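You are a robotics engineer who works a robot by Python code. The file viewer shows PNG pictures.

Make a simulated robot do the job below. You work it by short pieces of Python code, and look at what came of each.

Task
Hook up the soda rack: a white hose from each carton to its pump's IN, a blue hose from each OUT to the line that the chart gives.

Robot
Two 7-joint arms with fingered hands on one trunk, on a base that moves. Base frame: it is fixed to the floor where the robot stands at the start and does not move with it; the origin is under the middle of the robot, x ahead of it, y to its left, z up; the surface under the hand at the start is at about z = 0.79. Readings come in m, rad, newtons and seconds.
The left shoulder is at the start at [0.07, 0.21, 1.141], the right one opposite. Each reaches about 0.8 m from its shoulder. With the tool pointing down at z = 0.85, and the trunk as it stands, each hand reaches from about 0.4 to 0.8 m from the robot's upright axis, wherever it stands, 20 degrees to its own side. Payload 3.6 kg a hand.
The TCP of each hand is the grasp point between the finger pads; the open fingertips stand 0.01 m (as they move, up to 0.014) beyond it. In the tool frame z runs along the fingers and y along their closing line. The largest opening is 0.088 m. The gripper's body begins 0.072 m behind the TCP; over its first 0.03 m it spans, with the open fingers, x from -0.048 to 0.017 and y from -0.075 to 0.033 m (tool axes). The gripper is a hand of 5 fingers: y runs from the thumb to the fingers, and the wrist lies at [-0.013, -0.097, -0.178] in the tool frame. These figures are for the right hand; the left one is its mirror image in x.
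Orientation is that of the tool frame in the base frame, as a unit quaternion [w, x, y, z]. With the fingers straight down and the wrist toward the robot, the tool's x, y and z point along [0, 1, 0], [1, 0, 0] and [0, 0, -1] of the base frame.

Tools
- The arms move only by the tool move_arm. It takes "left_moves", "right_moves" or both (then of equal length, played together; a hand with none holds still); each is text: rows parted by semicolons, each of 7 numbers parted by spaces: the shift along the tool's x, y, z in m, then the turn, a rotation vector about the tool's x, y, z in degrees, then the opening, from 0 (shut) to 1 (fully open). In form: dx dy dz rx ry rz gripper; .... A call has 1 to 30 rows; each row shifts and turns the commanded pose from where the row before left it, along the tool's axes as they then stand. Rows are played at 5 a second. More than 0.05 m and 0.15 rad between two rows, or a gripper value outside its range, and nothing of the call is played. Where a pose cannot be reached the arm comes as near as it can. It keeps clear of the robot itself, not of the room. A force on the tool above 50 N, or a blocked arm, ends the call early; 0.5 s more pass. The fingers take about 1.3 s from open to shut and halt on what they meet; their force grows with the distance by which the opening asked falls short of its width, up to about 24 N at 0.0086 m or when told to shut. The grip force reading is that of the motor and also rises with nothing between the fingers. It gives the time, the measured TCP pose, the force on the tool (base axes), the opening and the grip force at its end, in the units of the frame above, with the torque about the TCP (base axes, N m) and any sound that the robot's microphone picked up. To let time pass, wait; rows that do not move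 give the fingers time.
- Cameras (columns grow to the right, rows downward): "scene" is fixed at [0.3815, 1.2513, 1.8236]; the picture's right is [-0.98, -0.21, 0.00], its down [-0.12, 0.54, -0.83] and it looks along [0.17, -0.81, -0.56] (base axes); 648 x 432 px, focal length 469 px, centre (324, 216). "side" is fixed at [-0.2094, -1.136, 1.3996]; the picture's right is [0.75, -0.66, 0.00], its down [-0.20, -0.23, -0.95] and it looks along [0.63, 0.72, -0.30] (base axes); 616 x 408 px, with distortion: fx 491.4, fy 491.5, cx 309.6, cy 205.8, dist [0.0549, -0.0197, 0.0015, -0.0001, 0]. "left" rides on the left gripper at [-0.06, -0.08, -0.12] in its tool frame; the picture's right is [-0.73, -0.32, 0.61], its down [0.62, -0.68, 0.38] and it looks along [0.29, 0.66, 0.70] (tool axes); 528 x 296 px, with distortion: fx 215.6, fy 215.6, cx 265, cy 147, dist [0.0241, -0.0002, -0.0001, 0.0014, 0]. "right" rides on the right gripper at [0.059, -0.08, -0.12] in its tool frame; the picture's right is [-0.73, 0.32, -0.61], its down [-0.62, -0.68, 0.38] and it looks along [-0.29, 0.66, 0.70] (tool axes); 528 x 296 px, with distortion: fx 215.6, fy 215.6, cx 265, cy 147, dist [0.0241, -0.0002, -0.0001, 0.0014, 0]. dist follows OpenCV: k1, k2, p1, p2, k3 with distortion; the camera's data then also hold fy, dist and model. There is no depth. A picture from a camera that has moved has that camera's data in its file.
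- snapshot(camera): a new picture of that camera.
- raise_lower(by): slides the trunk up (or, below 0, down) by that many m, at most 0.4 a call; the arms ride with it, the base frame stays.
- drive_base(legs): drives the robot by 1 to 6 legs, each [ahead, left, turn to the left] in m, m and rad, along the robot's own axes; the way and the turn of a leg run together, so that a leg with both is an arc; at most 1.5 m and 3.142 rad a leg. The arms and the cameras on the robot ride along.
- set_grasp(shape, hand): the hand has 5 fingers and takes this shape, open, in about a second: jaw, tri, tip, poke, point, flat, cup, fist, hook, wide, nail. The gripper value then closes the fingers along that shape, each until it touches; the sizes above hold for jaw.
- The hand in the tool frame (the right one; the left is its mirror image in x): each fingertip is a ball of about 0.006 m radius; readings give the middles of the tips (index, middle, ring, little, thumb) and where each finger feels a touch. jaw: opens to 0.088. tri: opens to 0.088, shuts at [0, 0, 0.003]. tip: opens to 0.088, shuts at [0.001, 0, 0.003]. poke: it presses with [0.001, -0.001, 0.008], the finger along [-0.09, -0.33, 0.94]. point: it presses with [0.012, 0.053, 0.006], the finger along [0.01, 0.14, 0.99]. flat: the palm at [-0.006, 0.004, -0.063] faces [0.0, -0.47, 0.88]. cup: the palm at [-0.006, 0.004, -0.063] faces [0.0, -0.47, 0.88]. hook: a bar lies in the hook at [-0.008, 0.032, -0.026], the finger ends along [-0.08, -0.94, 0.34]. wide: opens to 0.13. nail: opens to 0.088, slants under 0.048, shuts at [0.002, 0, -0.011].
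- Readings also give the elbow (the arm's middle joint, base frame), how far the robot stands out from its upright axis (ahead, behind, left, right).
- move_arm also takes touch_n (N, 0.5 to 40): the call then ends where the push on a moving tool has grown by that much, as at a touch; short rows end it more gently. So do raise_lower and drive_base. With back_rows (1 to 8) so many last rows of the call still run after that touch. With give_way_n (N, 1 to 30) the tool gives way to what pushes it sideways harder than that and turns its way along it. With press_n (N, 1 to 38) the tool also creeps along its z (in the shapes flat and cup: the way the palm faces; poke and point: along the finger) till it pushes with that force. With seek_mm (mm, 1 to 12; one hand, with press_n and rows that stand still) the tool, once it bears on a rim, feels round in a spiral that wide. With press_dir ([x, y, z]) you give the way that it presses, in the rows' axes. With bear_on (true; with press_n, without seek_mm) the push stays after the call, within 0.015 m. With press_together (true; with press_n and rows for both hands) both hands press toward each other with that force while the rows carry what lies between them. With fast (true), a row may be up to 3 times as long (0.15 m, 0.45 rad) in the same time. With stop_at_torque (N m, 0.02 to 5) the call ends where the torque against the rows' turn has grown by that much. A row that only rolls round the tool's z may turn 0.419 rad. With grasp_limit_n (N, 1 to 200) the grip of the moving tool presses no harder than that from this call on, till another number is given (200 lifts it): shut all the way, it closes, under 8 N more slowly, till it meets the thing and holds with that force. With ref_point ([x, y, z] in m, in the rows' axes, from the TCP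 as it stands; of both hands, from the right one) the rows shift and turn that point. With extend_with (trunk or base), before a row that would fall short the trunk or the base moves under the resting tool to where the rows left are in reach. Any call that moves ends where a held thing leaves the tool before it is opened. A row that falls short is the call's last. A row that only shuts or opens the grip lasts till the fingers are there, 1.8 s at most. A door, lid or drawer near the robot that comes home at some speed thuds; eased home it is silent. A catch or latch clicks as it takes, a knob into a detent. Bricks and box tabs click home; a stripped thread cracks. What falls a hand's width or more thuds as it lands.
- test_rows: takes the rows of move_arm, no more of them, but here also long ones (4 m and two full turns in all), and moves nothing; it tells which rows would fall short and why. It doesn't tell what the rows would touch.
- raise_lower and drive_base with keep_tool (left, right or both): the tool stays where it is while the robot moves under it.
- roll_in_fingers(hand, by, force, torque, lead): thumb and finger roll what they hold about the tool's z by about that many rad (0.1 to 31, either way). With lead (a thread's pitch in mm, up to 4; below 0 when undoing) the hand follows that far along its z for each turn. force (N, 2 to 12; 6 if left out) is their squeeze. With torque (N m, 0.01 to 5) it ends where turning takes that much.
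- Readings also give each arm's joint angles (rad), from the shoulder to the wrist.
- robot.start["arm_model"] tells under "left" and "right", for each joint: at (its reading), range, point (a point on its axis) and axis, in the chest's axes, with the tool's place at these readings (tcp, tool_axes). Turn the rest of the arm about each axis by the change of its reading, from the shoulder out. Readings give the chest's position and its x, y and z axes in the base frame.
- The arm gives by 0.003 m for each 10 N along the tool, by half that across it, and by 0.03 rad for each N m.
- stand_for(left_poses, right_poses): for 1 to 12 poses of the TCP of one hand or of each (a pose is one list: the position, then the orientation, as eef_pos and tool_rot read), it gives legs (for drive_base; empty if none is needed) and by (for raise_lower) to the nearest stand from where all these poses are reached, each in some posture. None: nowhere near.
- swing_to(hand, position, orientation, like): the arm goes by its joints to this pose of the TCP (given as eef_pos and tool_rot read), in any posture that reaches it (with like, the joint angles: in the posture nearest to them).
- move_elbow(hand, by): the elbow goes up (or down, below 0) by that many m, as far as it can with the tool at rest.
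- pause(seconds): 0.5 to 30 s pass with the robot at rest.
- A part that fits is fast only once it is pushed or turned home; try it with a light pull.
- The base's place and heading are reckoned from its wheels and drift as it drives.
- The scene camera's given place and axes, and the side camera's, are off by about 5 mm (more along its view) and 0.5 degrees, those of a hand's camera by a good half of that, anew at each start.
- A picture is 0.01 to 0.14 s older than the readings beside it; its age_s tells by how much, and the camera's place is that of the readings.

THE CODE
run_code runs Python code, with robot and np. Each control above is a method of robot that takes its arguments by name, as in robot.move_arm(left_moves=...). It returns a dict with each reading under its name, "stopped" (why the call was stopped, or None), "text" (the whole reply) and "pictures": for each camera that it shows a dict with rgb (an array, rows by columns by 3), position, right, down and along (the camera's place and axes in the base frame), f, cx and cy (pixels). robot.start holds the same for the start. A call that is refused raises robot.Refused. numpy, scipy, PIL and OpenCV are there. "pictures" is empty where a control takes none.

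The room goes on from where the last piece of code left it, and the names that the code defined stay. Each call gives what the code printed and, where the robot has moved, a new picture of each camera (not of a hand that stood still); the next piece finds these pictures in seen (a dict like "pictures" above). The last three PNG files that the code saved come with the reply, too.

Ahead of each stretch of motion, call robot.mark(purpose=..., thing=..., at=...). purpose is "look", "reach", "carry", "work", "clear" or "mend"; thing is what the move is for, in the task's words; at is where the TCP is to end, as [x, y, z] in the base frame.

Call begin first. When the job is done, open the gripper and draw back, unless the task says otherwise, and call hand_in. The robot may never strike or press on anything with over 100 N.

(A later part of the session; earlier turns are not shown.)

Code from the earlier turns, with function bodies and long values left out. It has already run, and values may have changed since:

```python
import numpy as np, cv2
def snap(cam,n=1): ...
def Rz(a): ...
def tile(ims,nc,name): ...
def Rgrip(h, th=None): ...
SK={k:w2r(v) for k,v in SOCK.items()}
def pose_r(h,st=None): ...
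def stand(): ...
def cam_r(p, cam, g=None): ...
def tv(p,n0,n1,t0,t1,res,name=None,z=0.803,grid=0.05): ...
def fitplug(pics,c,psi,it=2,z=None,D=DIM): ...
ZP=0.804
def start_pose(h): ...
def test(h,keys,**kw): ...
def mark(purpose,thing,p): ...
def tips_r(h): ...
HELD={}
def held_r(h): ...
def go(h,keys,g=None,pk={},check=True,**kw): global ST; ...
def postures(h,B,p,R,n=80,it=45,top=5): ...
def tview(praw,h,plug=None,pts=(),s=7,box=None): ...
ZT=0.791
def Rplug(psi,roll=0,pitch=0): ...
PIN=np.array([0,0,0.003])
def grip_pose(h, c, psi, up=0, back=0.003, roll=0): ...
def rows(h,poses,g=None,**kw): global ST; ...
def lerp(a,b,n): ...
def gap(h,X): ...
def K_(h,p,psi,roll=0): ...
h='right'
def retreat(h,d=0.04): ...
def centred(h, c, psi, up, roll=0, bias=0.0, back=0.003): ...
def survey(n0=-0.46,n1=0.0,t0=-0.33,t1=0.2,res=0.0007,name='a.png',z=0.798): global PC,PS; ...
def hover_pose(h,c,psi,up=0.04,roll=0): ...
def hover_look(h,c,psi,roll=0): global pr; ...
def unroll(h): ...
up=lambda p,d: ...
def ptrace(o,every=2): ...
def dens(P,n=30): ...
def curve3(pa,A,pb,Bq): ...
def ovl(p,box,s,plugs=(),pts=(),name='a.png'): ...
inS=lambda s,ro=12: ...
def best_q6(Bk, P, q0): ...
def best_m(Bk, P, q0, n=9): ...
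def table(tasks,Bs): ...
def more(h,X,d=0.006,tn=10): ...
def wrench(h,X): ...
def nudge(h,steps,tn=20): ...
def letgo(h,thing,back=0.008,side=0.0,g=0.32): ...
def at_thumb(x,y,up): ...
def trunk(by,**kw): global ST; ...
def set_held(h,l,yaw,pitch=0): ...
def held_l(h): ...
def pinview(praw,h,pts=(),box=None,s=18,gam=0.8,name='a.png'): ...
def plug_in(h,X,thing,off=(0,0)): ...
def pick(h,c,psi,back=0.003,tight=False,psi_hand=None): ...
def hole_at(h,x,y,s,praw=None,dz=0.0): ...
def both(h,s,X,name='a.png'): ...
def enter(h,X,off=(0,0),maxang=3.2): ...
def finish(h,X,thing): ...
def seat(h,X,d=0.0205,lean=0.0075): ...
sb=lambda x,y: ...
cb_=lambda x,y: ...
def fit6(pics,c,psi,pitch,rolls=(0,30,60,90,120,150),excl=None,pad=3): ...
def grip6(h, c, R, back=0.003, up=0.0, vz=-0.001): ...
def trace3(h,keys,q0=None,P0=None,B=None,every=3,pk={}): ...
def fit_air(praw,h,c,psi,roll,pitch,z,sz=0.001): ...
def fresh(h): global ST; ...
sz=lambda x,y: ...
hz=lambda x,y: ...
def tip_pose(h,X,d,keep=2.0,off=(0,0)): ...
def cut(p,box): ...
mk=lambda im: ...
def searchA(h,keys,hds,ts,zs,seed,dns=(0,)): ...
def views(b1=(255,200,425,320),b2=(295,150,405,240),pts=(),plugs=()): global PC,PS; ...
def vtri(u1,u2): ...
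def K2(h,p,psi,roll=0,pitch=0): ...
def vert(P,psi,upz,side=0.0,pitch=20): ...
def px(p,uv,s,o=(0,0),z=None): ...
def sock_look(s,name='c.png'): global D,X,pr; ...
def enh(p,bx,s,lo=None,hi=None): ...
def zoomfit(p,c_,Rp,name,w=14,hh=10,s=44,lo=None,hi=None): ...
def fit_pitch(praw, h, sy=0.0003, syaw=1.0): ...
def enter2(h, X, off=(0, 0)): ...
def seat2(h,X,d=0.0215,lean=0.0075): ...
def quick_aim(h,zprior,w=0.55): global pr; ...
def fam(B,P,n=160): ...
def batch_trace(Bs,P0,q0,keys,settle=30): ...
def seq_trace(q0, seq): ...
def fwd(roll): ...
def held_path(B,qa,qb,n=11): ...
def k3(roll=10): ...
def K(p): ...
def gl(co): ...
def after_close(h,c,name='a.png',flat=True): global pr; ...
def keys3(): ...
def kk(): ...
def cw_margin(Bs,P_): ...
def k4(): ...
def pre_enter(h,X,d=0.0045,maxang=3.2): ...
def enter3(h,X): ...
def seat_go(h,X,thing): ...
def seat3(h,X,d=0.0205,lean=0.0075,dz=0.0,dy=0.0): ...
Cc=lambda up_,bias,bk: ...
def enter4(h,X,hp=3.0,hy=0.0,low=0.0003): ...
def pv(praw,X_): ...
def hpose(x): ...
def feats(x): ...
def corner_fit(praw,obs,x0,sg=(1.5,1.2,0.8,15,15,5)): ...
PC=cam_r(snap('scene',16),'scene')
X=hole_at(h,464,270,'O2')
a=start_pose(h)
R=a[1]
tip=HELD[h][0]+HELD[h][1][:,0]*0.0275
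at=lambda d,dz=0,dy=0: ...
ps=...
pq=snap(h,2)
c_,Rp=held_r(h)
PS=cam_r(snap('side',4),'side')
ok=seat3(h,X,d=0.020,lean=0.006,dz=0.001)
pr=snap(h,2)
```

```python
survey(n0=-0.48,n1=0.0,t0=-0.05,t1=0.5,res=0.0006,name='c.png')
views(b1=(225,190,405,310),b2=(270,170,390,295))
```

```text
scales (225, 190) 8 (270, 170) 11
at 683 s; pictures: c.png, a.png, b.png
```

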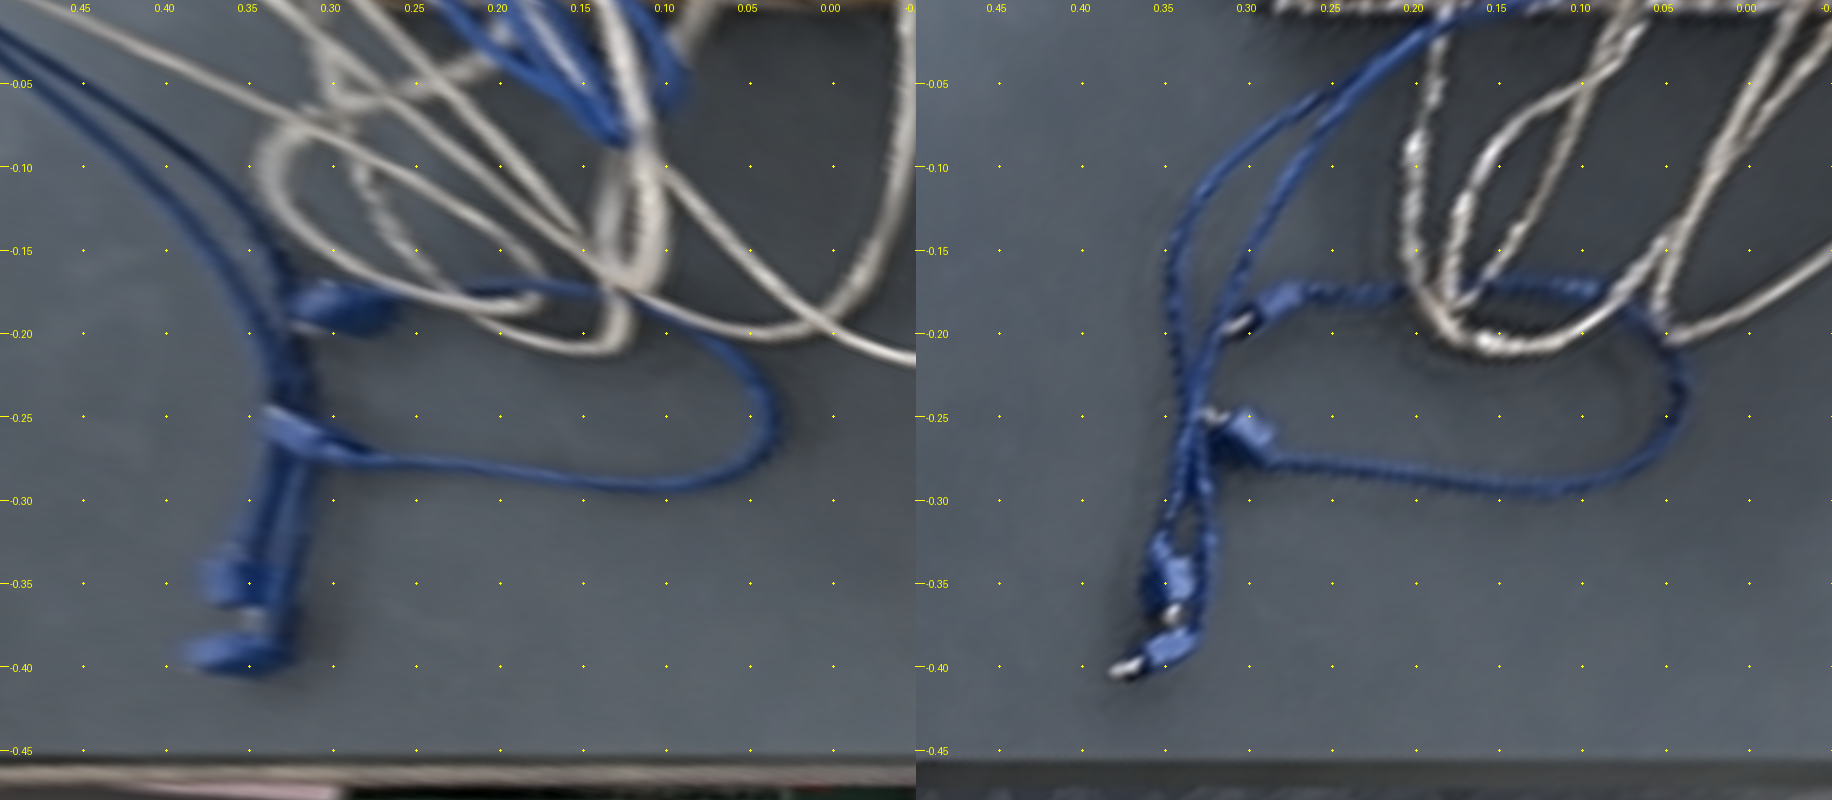

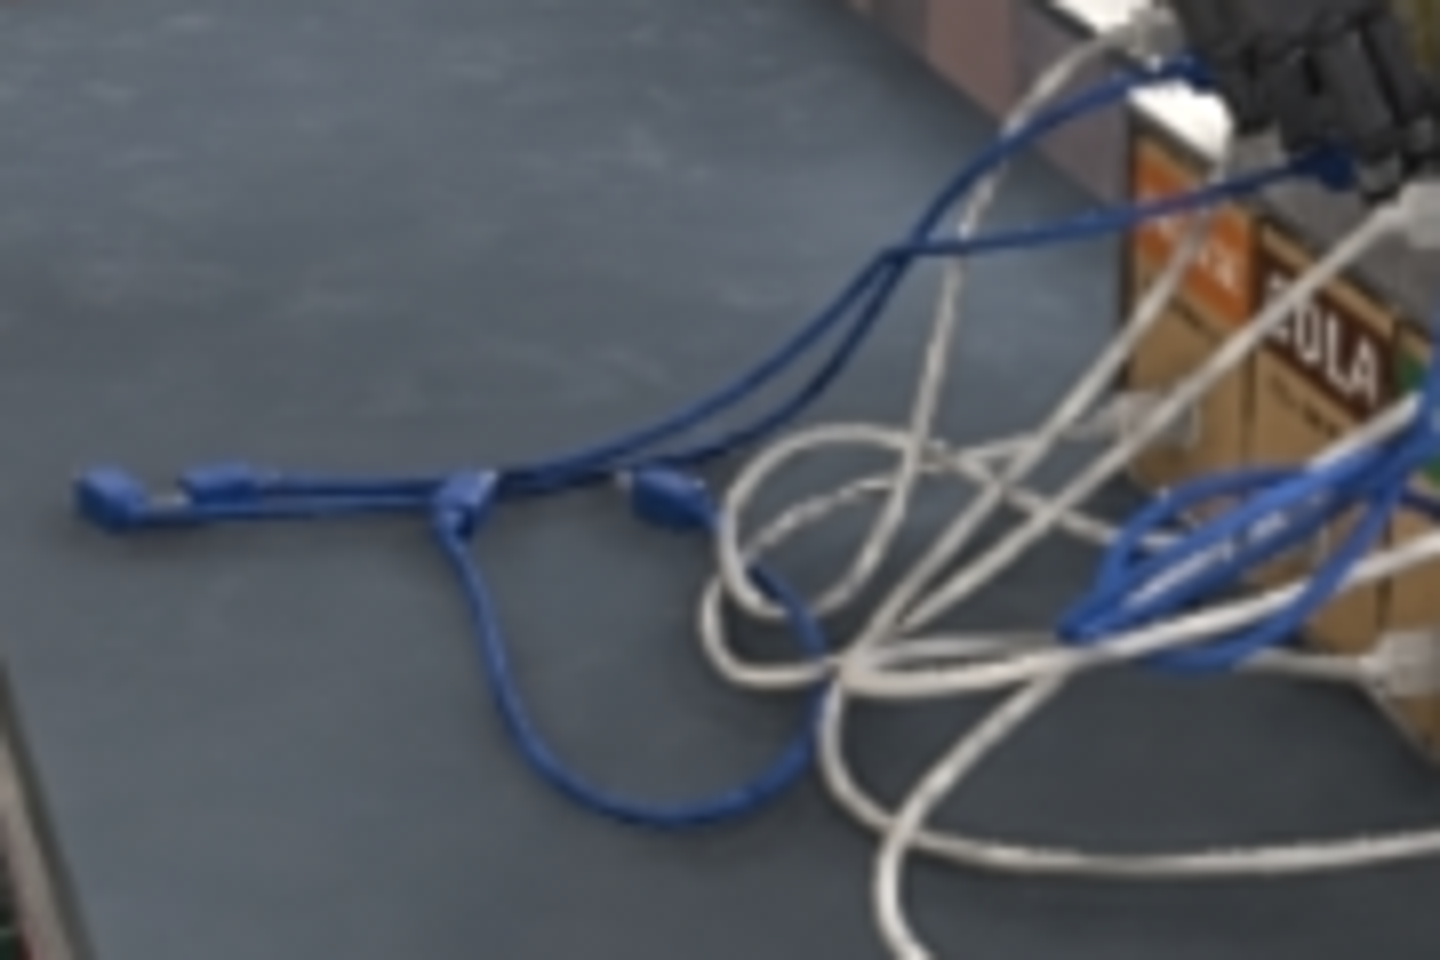

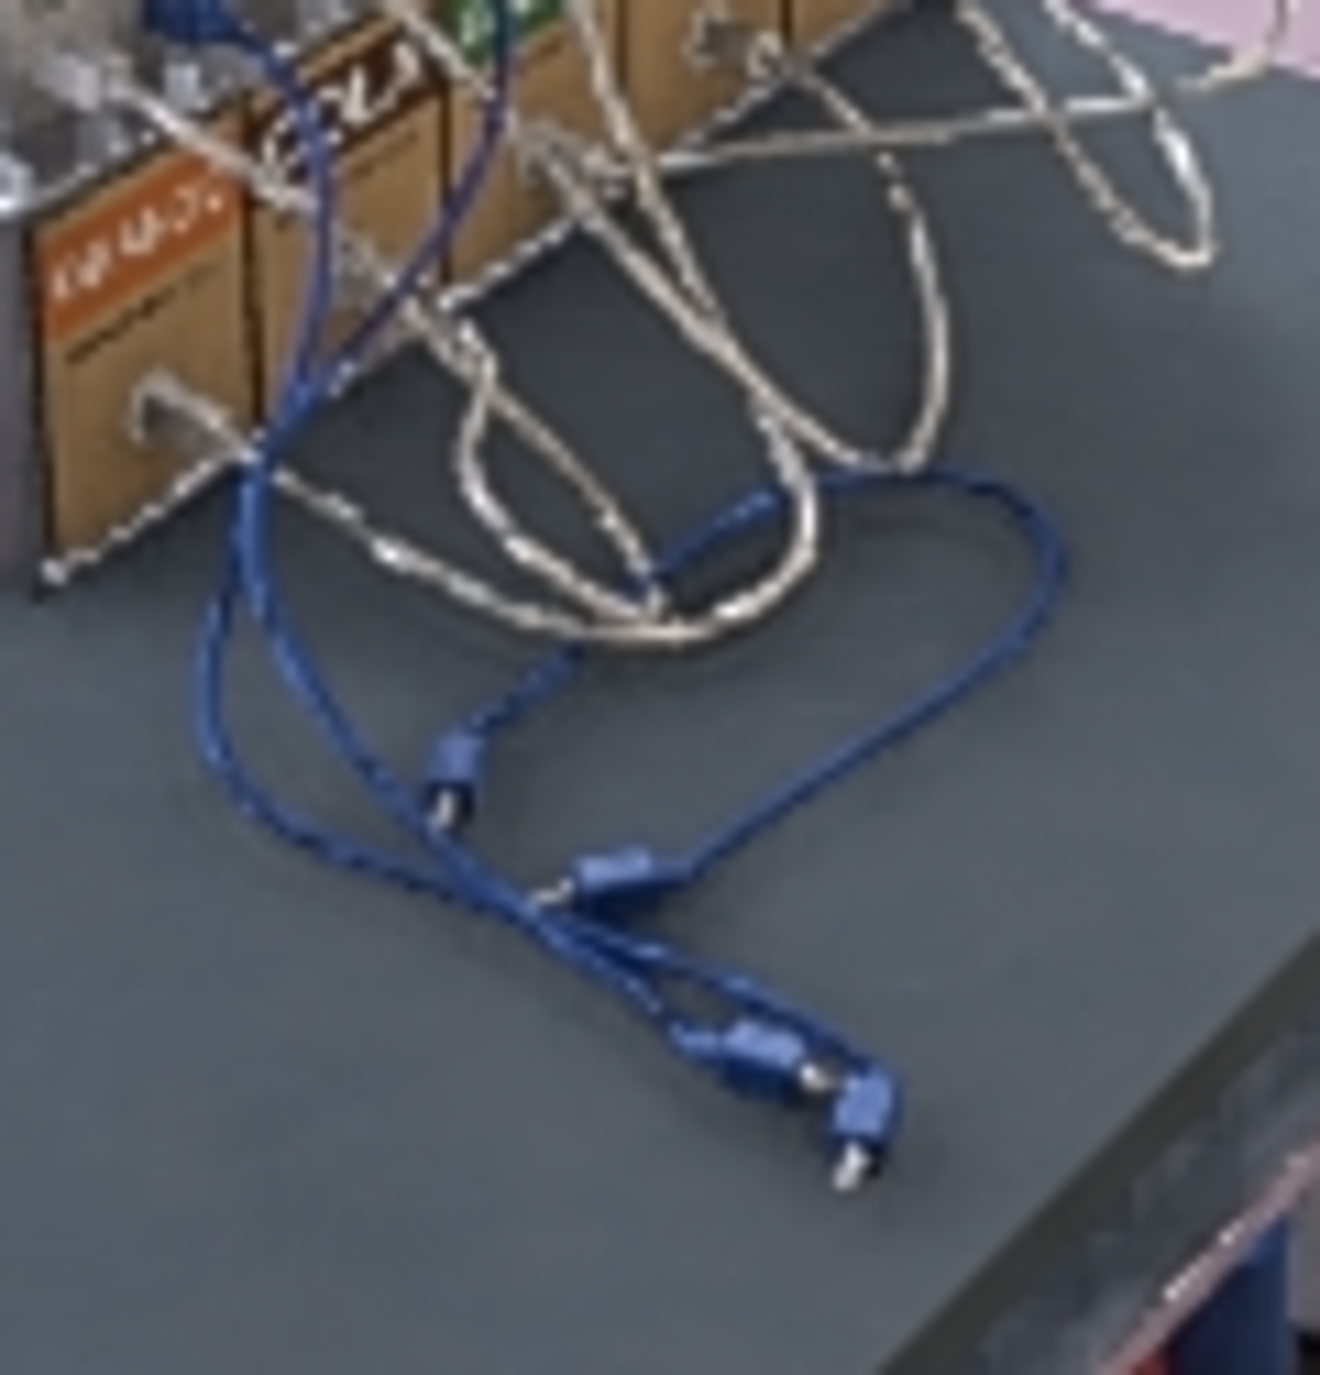

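```python
c,psi,e=fitplug([PS,PC],[-0.346,0.349],188); print(c,psi,e)
zoomfit(PC,c,Rz(np.radians(psi)),'a.png',w=16,hh=12,s=36); zoomfit(PS,c,Rz(np.radians(psi)),'b.png',w=20,hh=10,s=36)
HP=hover_pose(h,c,psi,0.045); B=stand(); print(B, HP[0])
print(cw_margin(np.array([B]),HP), cw_margin(np.array([B]),grip_pose(h,c,psi)))
for m,q,el in postures(h,B,*grip_pose(h,c,psi)): print(round(m,2),q.round(2))
for m,q,el in postures(h,B,*K_(h,SK['L1']+[-0.02,0,0],0,8)): print('L1',round(m,2),q.round(2))
```

```text
[-0.352   0.35    0.7982] 191.49609935985933 17.489776056823356
[-0.7754  0.3506  0.965   1.2967] [-0.3441  0.3323  0.8459]
(array([0.8]), array([[ 0.186 ,  1.5223, -1.255 ,  1.6915, -0.368 ,  0.6138,  1.4791]])) (array([0.8225]), array([[ 0.4347,  1.3707, -1.5367,  1.5496, -0.3244,  0.5912,  1.4292]]))
0.83 [ 0.59  1.37 -1.72  1.55 -0.25  0.58  1.37]
0.76 [-0.12  1.32 -0.86  1.55 -0.63  0.65  1.64]
0.62 [-0.4   1.21 -0.44  1.55  2.24 -0.76 -1.34]
0.51 [-0.51  1.05 -0.16  1.55 -1.15  0.91  1.92]
0.06 [ 2.9   1.85  2.45  1.55  2.42 -0.68 -1.44]
L1 0.69 [ 1.79  0.29  1.86  1.45  1.04  0.65 -1.94]
L1 0.69 [ 1.78  0.29  1.84  1.45 -2.07 -0.66  1.19]
L1 0.42 [-0.34  2.14 -0.52  1.45 -1.53  0.99 -0.43]
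L1 0.39 [ 2.16  0.46  2.17  1.45  0.02  0.44 -1.27]
L1 0.3 [-0.41  2.2  -0.55  1.45  1.7  -0.91  2.7 ]
at 683 s; pictures: a.png, b.png
```

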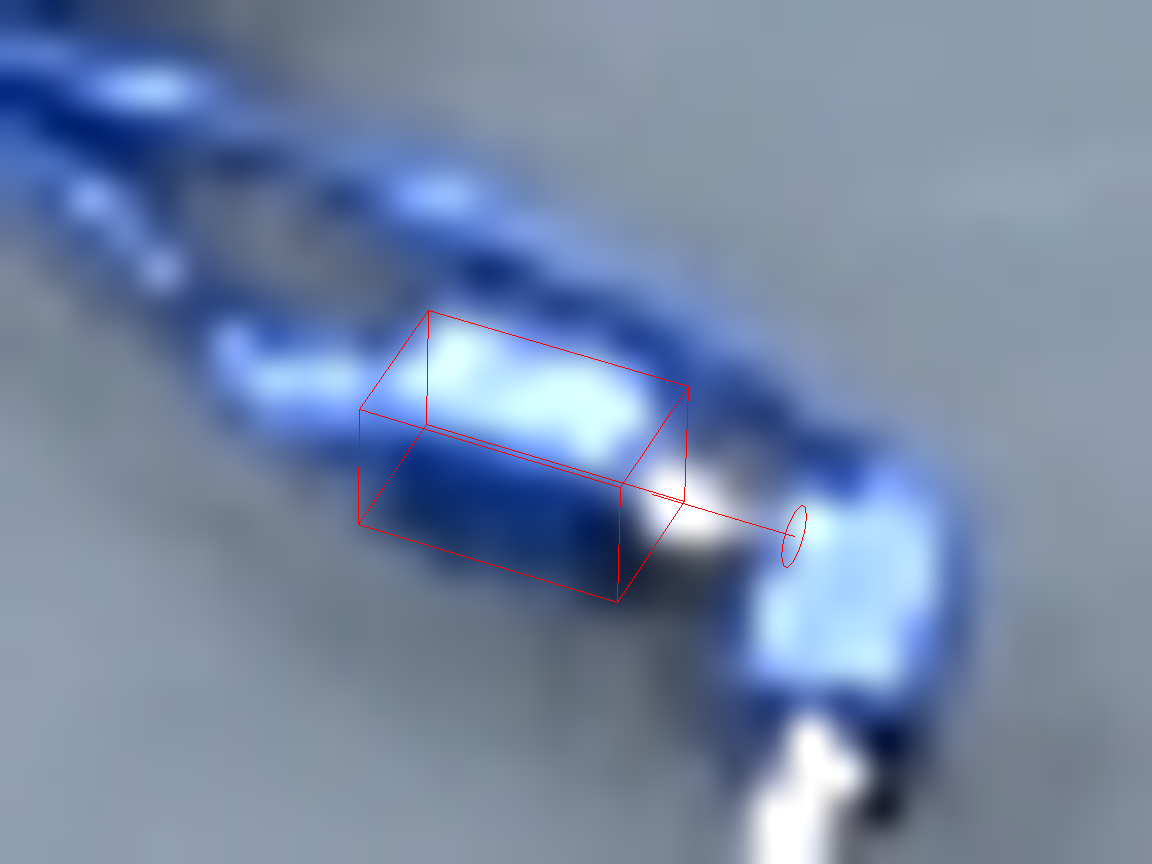

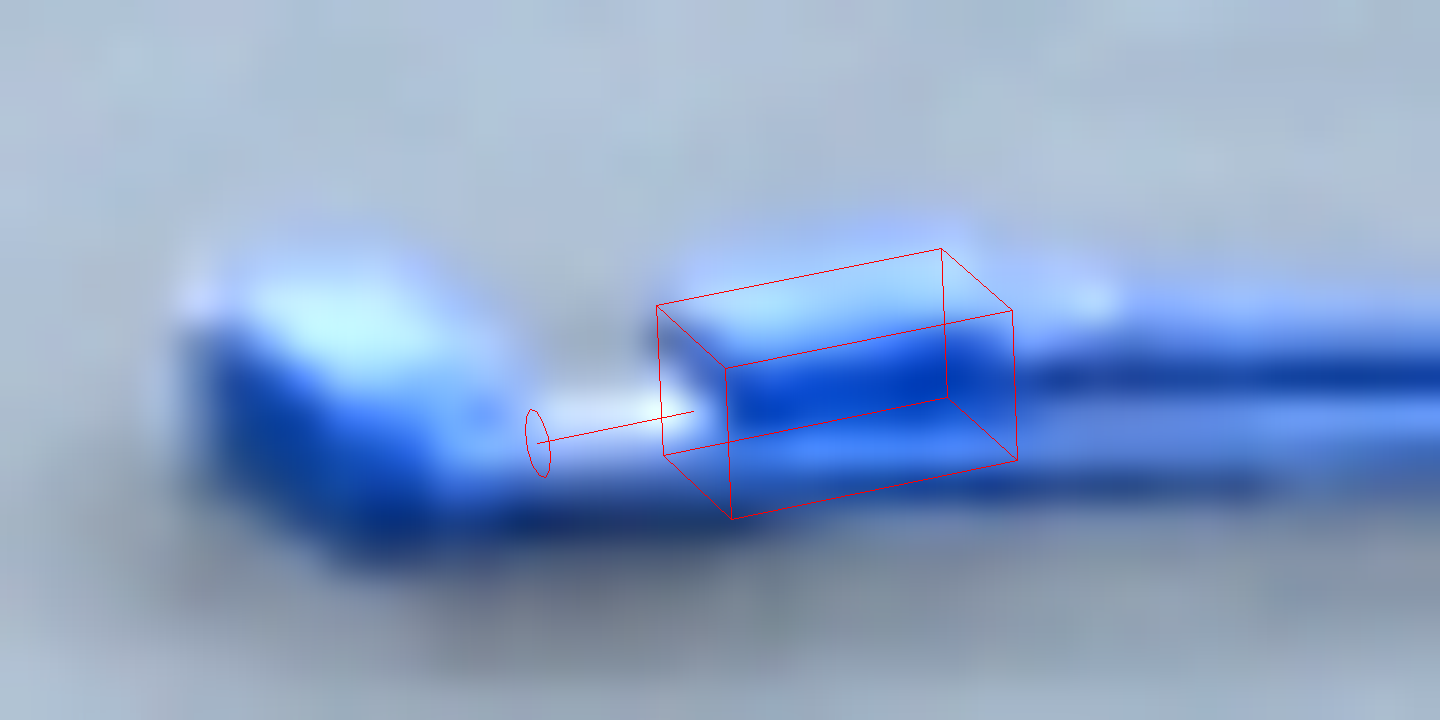

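```python
c=np.array([-0.351,0.350,ZP]); psi=189.
HP=hover_pose(h,c,psi,0.045)
keys=[retreat(h),K_(h,[-0.11,0.12,1.06],335,4),K_(h,[-0.22,0.22,1.05],275),K_(h,[-0.32,0.31,0.93],210),HP]
q=trace3(h,keys); print(test(h,keys))
```

```text
0.45 [-0.06  0.1   1.04] [-0.18  2.11 -0.96  1.61 -1.59  0.82 -0.24]
   0.33 [-0.12  0.13  1.06] [-0.24  2.21 -0.82  1.78 -1.41  1.09  0.12]
   0.18 [-0.17  0.17  1.06] [-0.42  2.24 -0.64  1.73 -1.07  1.24  0.33]
   0.11 [-0.21  0.21  1.05] [-0.55  2.27 -0.56  1.68 -0.72  1.3   0.51]
   0.13 [-0.24  0.24  1.03] [-0.63  2.21 -0.5   1.65 -0.48  1.28  0.75]
   0.26 [-0.28  0.27  0.98] [-0.65  2.07 -0.46  1.67 -0.34  1.15  1.01]
   0.49 [-0.31  0.3   0.94] [-0.59  1.9  -0.5   1.74 -0.26  0.92  1.24]
   0.52 [-0.34  0.33  0.86] [-0.63  1.56 -0.42  1.72 -0.4   0.65  1.5 ]
   0.56 [-0.34  0.33  0.85] [-0.59  1.49 -0.44  1.7  -0.45  0.61  1.55]
  min margin 0.1 min |q6| 0.61 25 rows
every row is in reach
at 683 s; pictures: scene, side
```

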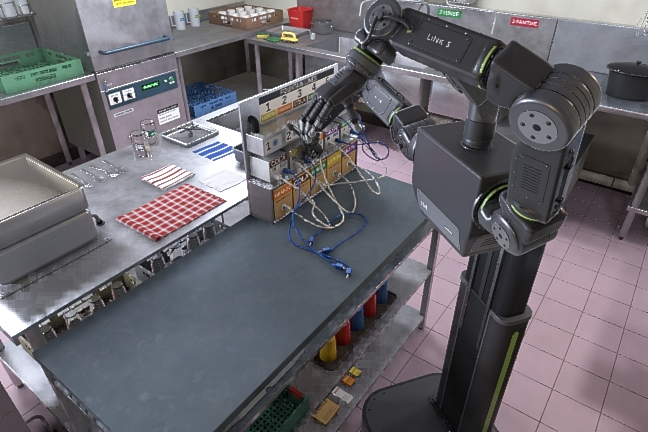

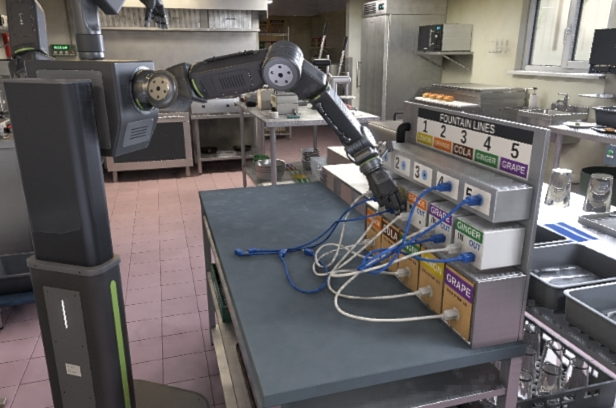

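```python
keys=[retreat(h),K_(h,[-0.11,0.11,1.04],338,4),K_(h,[-0.23,0.21,0.995],275),K_(h,[-0.32,0.31,0.91],210),HP]
q=trace3(h,keys,every=0)
mark('reach','free plug of the LEMON pump blue hose',HP[0])
if go(h,keys,g=0.3): c,psi=hover_look(h,c,psi)
```

```text
min margin 0.16 min |q6| 0.61 25 rows
go 25 rows; off mm [-1.  -0.4 -0.2] deg [-0.06  0.22 -0.07]
right p [-0.3449  0.3316  0.8457] F [-0.1  0.2 -0.8] w 0.0272 gf 0.1 q [-0.74  1.48 -0.29  1.73 -0.47  0.59  1.57] t 689.1
table fit shift mm [-1.4  2.1 -0.2] psi 190.4 e 14.5
[-0.3524  0.3521  0.798 ] 190.4 [ 19.3  20.4 -21.2]
at 689 s; pictures: scene, right, side, a.png
```

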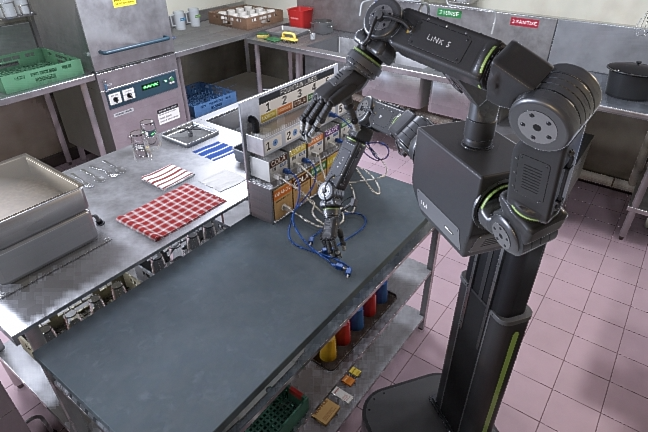

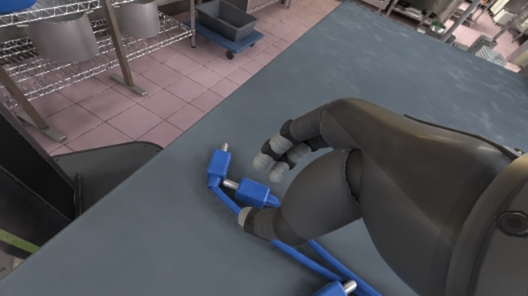

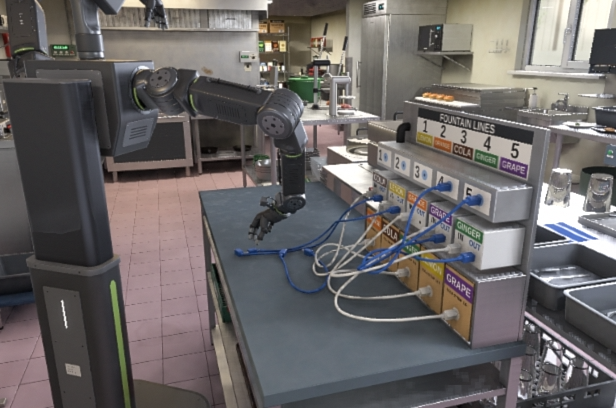

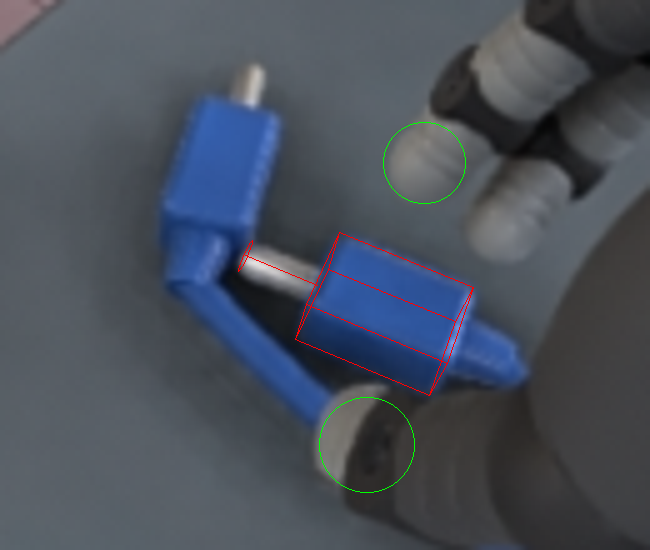

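```python
P_=cam_r(pr,h) if True else pr
im=tv(P_,-0.42,-0.22,0.28,0.40,0.00022,z=0.7945); im.save('b.png') if hasattr(im,'save') else None
enh(pr,(190,130,400,296),7).save('c.png')
```

```text
at 689 s; pictures: b.png, c.png
```

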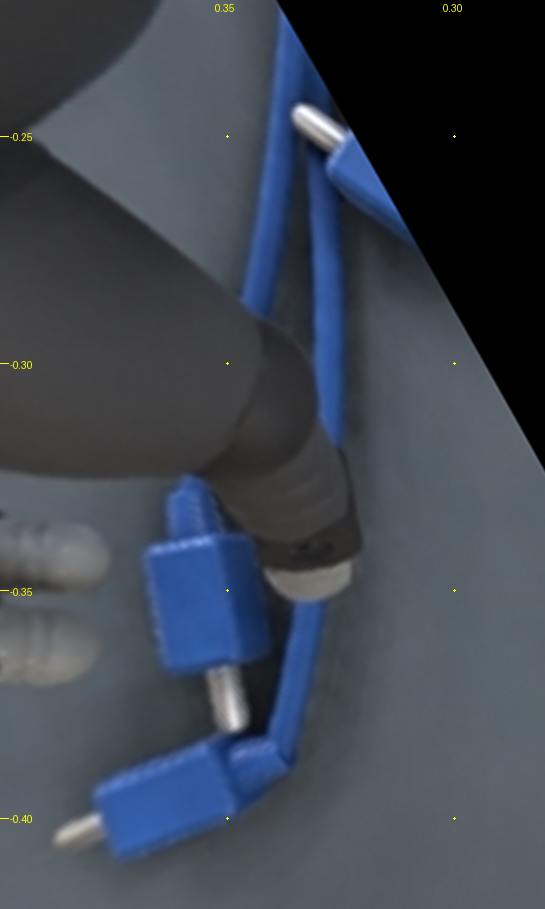

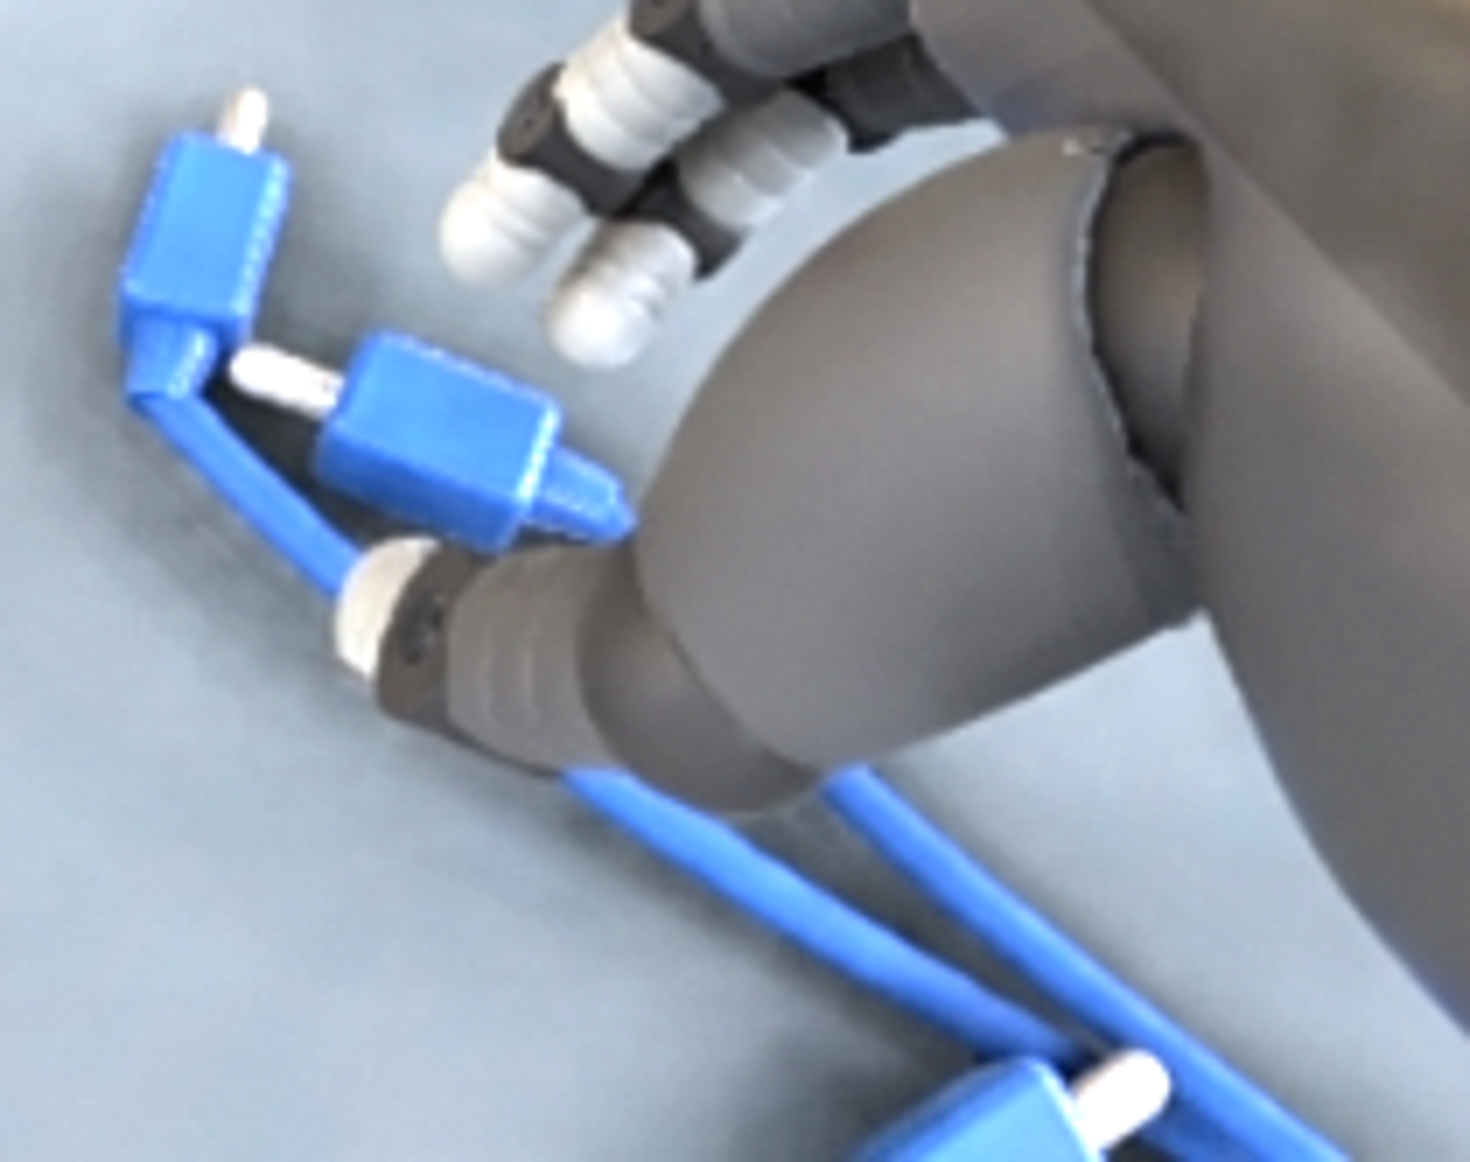

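```python
def land2(h,c,psi,back=0.003,bs=(-2,-3.5,-6.5,-7)):
    a=start_pose(h); C=lambda up,bias: centred(h,c,psi,up,0,bias*0.001,back)
    m=C(0.020,bs[0]); b=C(0.007,bs[1]); b2=C(0.003,bs[2]); e=C(-0.002,bs[3])
    n=max(1,int(np.ceil(np.linalg.norm(m[0]-a[0])/0.005)))
    rows(h,lerp(a,m,n)+lerp(m,b,3)+lerp(b,b2,2)+lerp(b2,e,3),touch_n=3.0)
    z=tips_r(h)[[0,1,4],2]-ZT; print('   tips z',z.round(4)); return z.min()<0.0095
mark('reach','free plug of the LEMON pump blue hose',grip_pose(h,c,psi)[0])
ok=land2(h,c,psi,back=0.0026)
c,psi=hover_look(h,c,psi); pt,R=pose_r(h); l=Rgrip(h)@(R.T@(c-pt)-PIN); print(ok,'plug in grip axes',l.round(4)); enh(pr,(190,130,400,296),7).save('c.png')
```

```text
right p [-0.3508  0.3617  0.8037] F [0.6 0.4 4.3] w 0.0251 gf 0.0 q [-0.37  1.24 -0.51  1.6  -0.85  0.68  1.81] t 692.8
   tips [[8.6, 19.3, 2.4], [-0.7, -21.2, 3.1]] touch [[-10.0, 18.0, 10.3]]
  EXTRA: ["stopped in row 15 (right hand): the force on the tool changed by as much as was asked; the commanded pose now lies on the row's line, as far along as the tool got"]
   tips z [0.0143 0.0061 0.0094]
table fit shift mm [-4.3  3.   0. ] psi 211.8 e 25.4
[-0.3567  0.3551  0.798 ] 211.8 [ 19.3  18.8 -21.2]
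True plug in grip axes [ 0.0062  0.005  -0.0027]
at 693 s; pictures: scene, right, side, a.png, c.png
```

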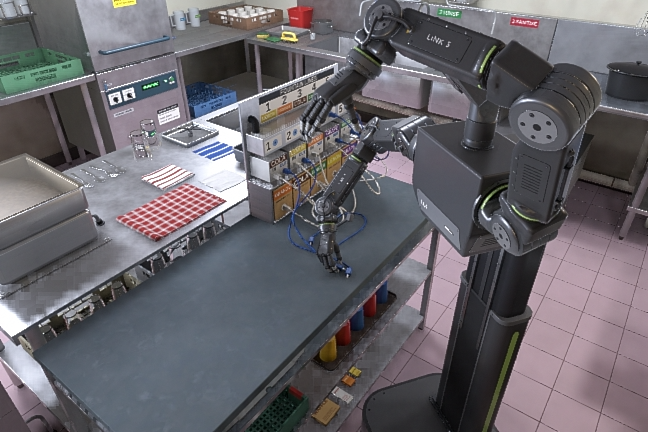

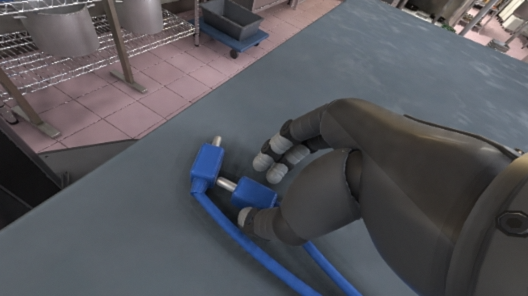

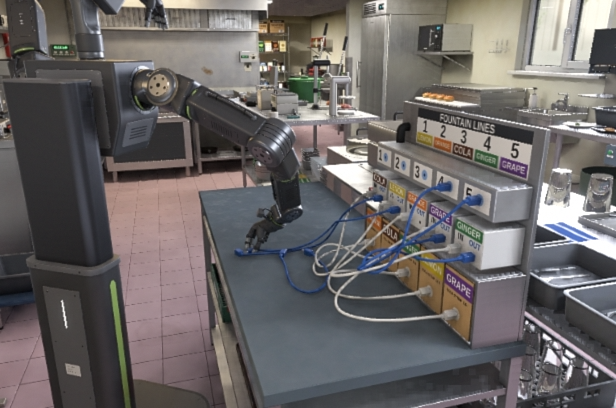

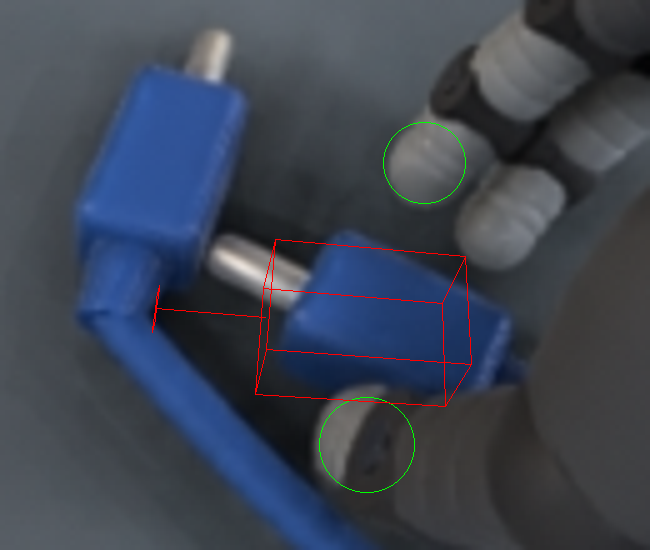

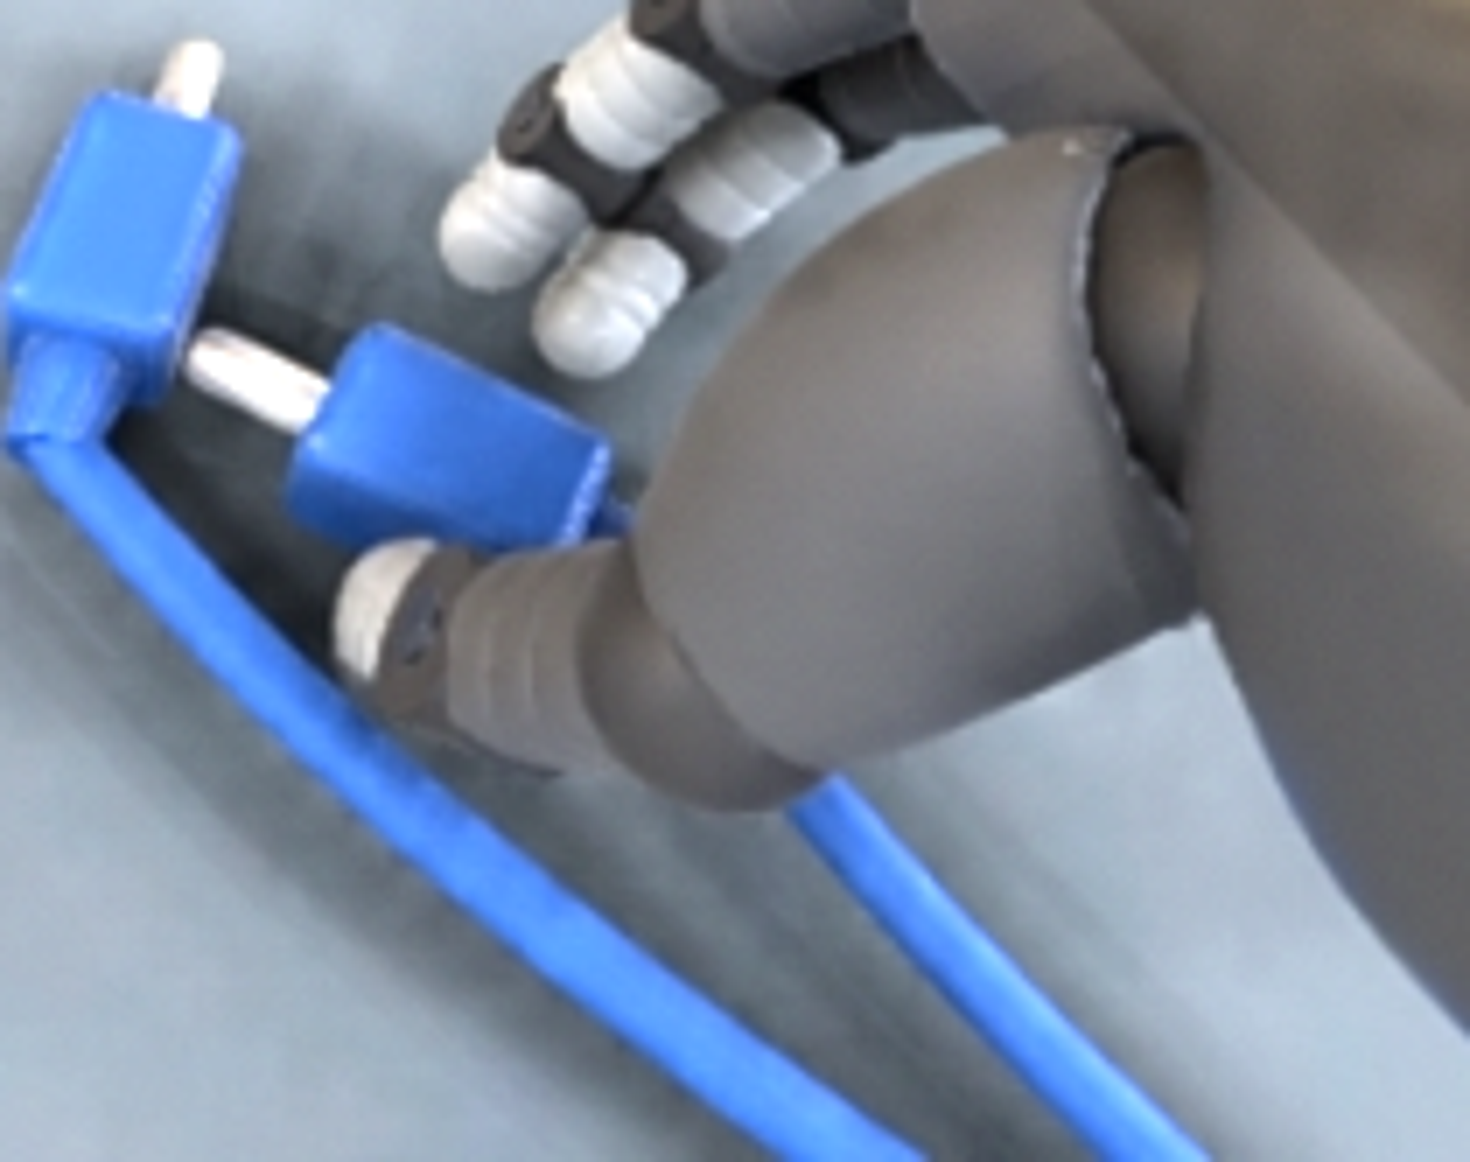

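```python
ims=[]
for cc,ps in [([-0.3524,0.3535,ZP],189),([-0.3524,0.3545,ZP],186)]:
    cc=np.array(cc); ims.append(tview(pr,h,(R.T@(cc-pt),R.T@Rplug(ps,0)),s=6)); print((Rgrip(h)@(R.T@(cc-pt)-PIN)).round(4))
tile(ims,2,'a.png')
```

```text
[ 0.0023  0.0074 -0.0025]
[ 0.0022  0.0064 -0.0025]
at 693 s; pictures: a.png
```

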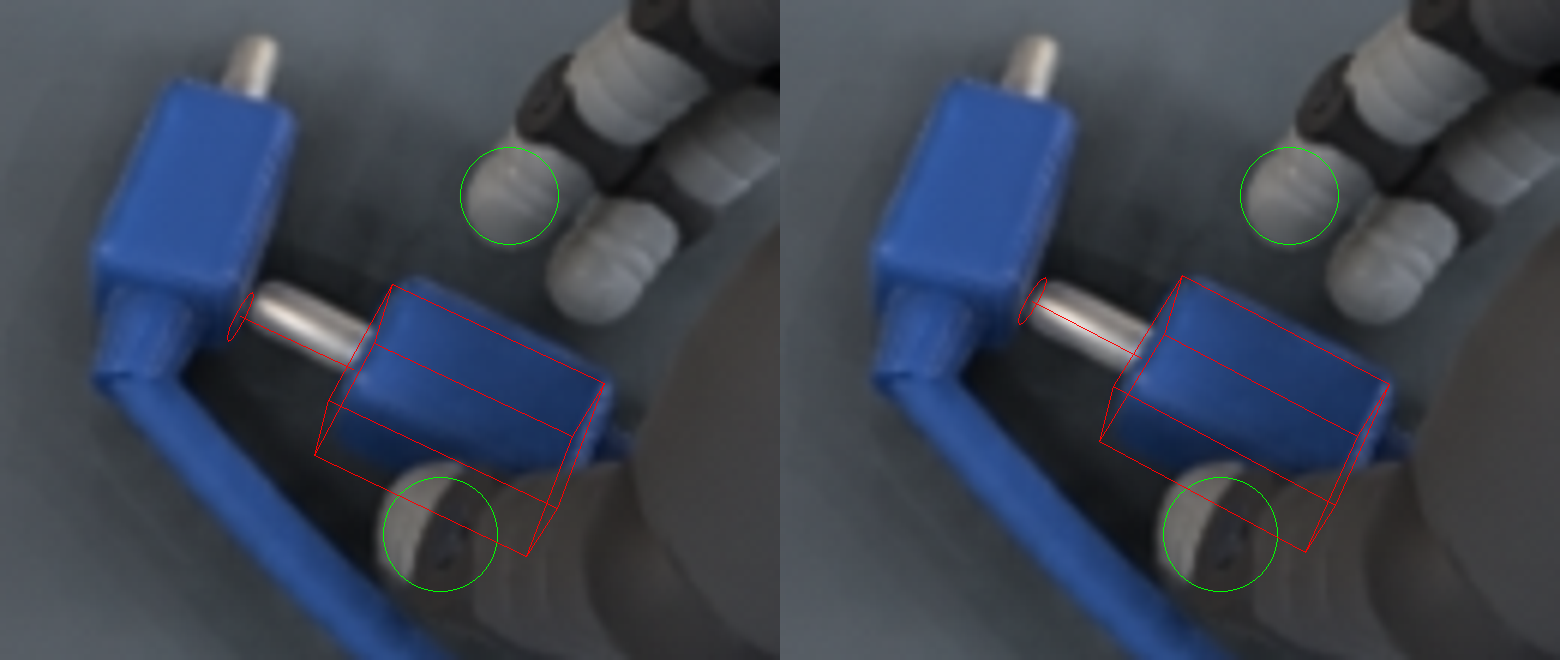

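```python
c=np.array([-0.3515,0.3545,ZP]); psi=187
a=start_pose(h); d=Rz(np.radians(190))@np.array([-0.0012,0.002,0.0003]); b=(a[0]+d,a[1])
rows(h,[b,b],g=0.0,grasp_limit_n=20)
after_close(h,c); unroll(h); N=Rgrip(h).T; print((N.T@(HELD[h][0]-PIN)*1000).round(1),(N.T@HELD[h][1])[:,0].round(3))
```

```text
right p [-0.3494  0.3585  0.803 ] F [-1.2 -0.1  3.2] w 0.0124 gf 20.2 q [-0.37  1.24 -0.51  1.59 -0.85  0.69  1.8 ] t 694.6
   tips [[6.9, 13.0, 3.2], [0.0, -11.6, 2.2]] touch [[6.6, 8.9, 3.1], [-9.3, 7.7, 4.8], [-1.9, -9.0, 1.6]]
from table [ 2.4 -0.3 -0.9]
held: centre [ 0.4  0.1 -1. ] tip [27.9 -1.7 -0.9] roll/pitch/yaw [-5.3  0.  -3.6] change [-2.   0.3 -0.  -5.3  0.  -3.6] e 17.0
[ 0.4  0.1 -1. ] [ 0.998 -0.062  0.002]
at 695 s; pictures: scene, right, side, a.png
```

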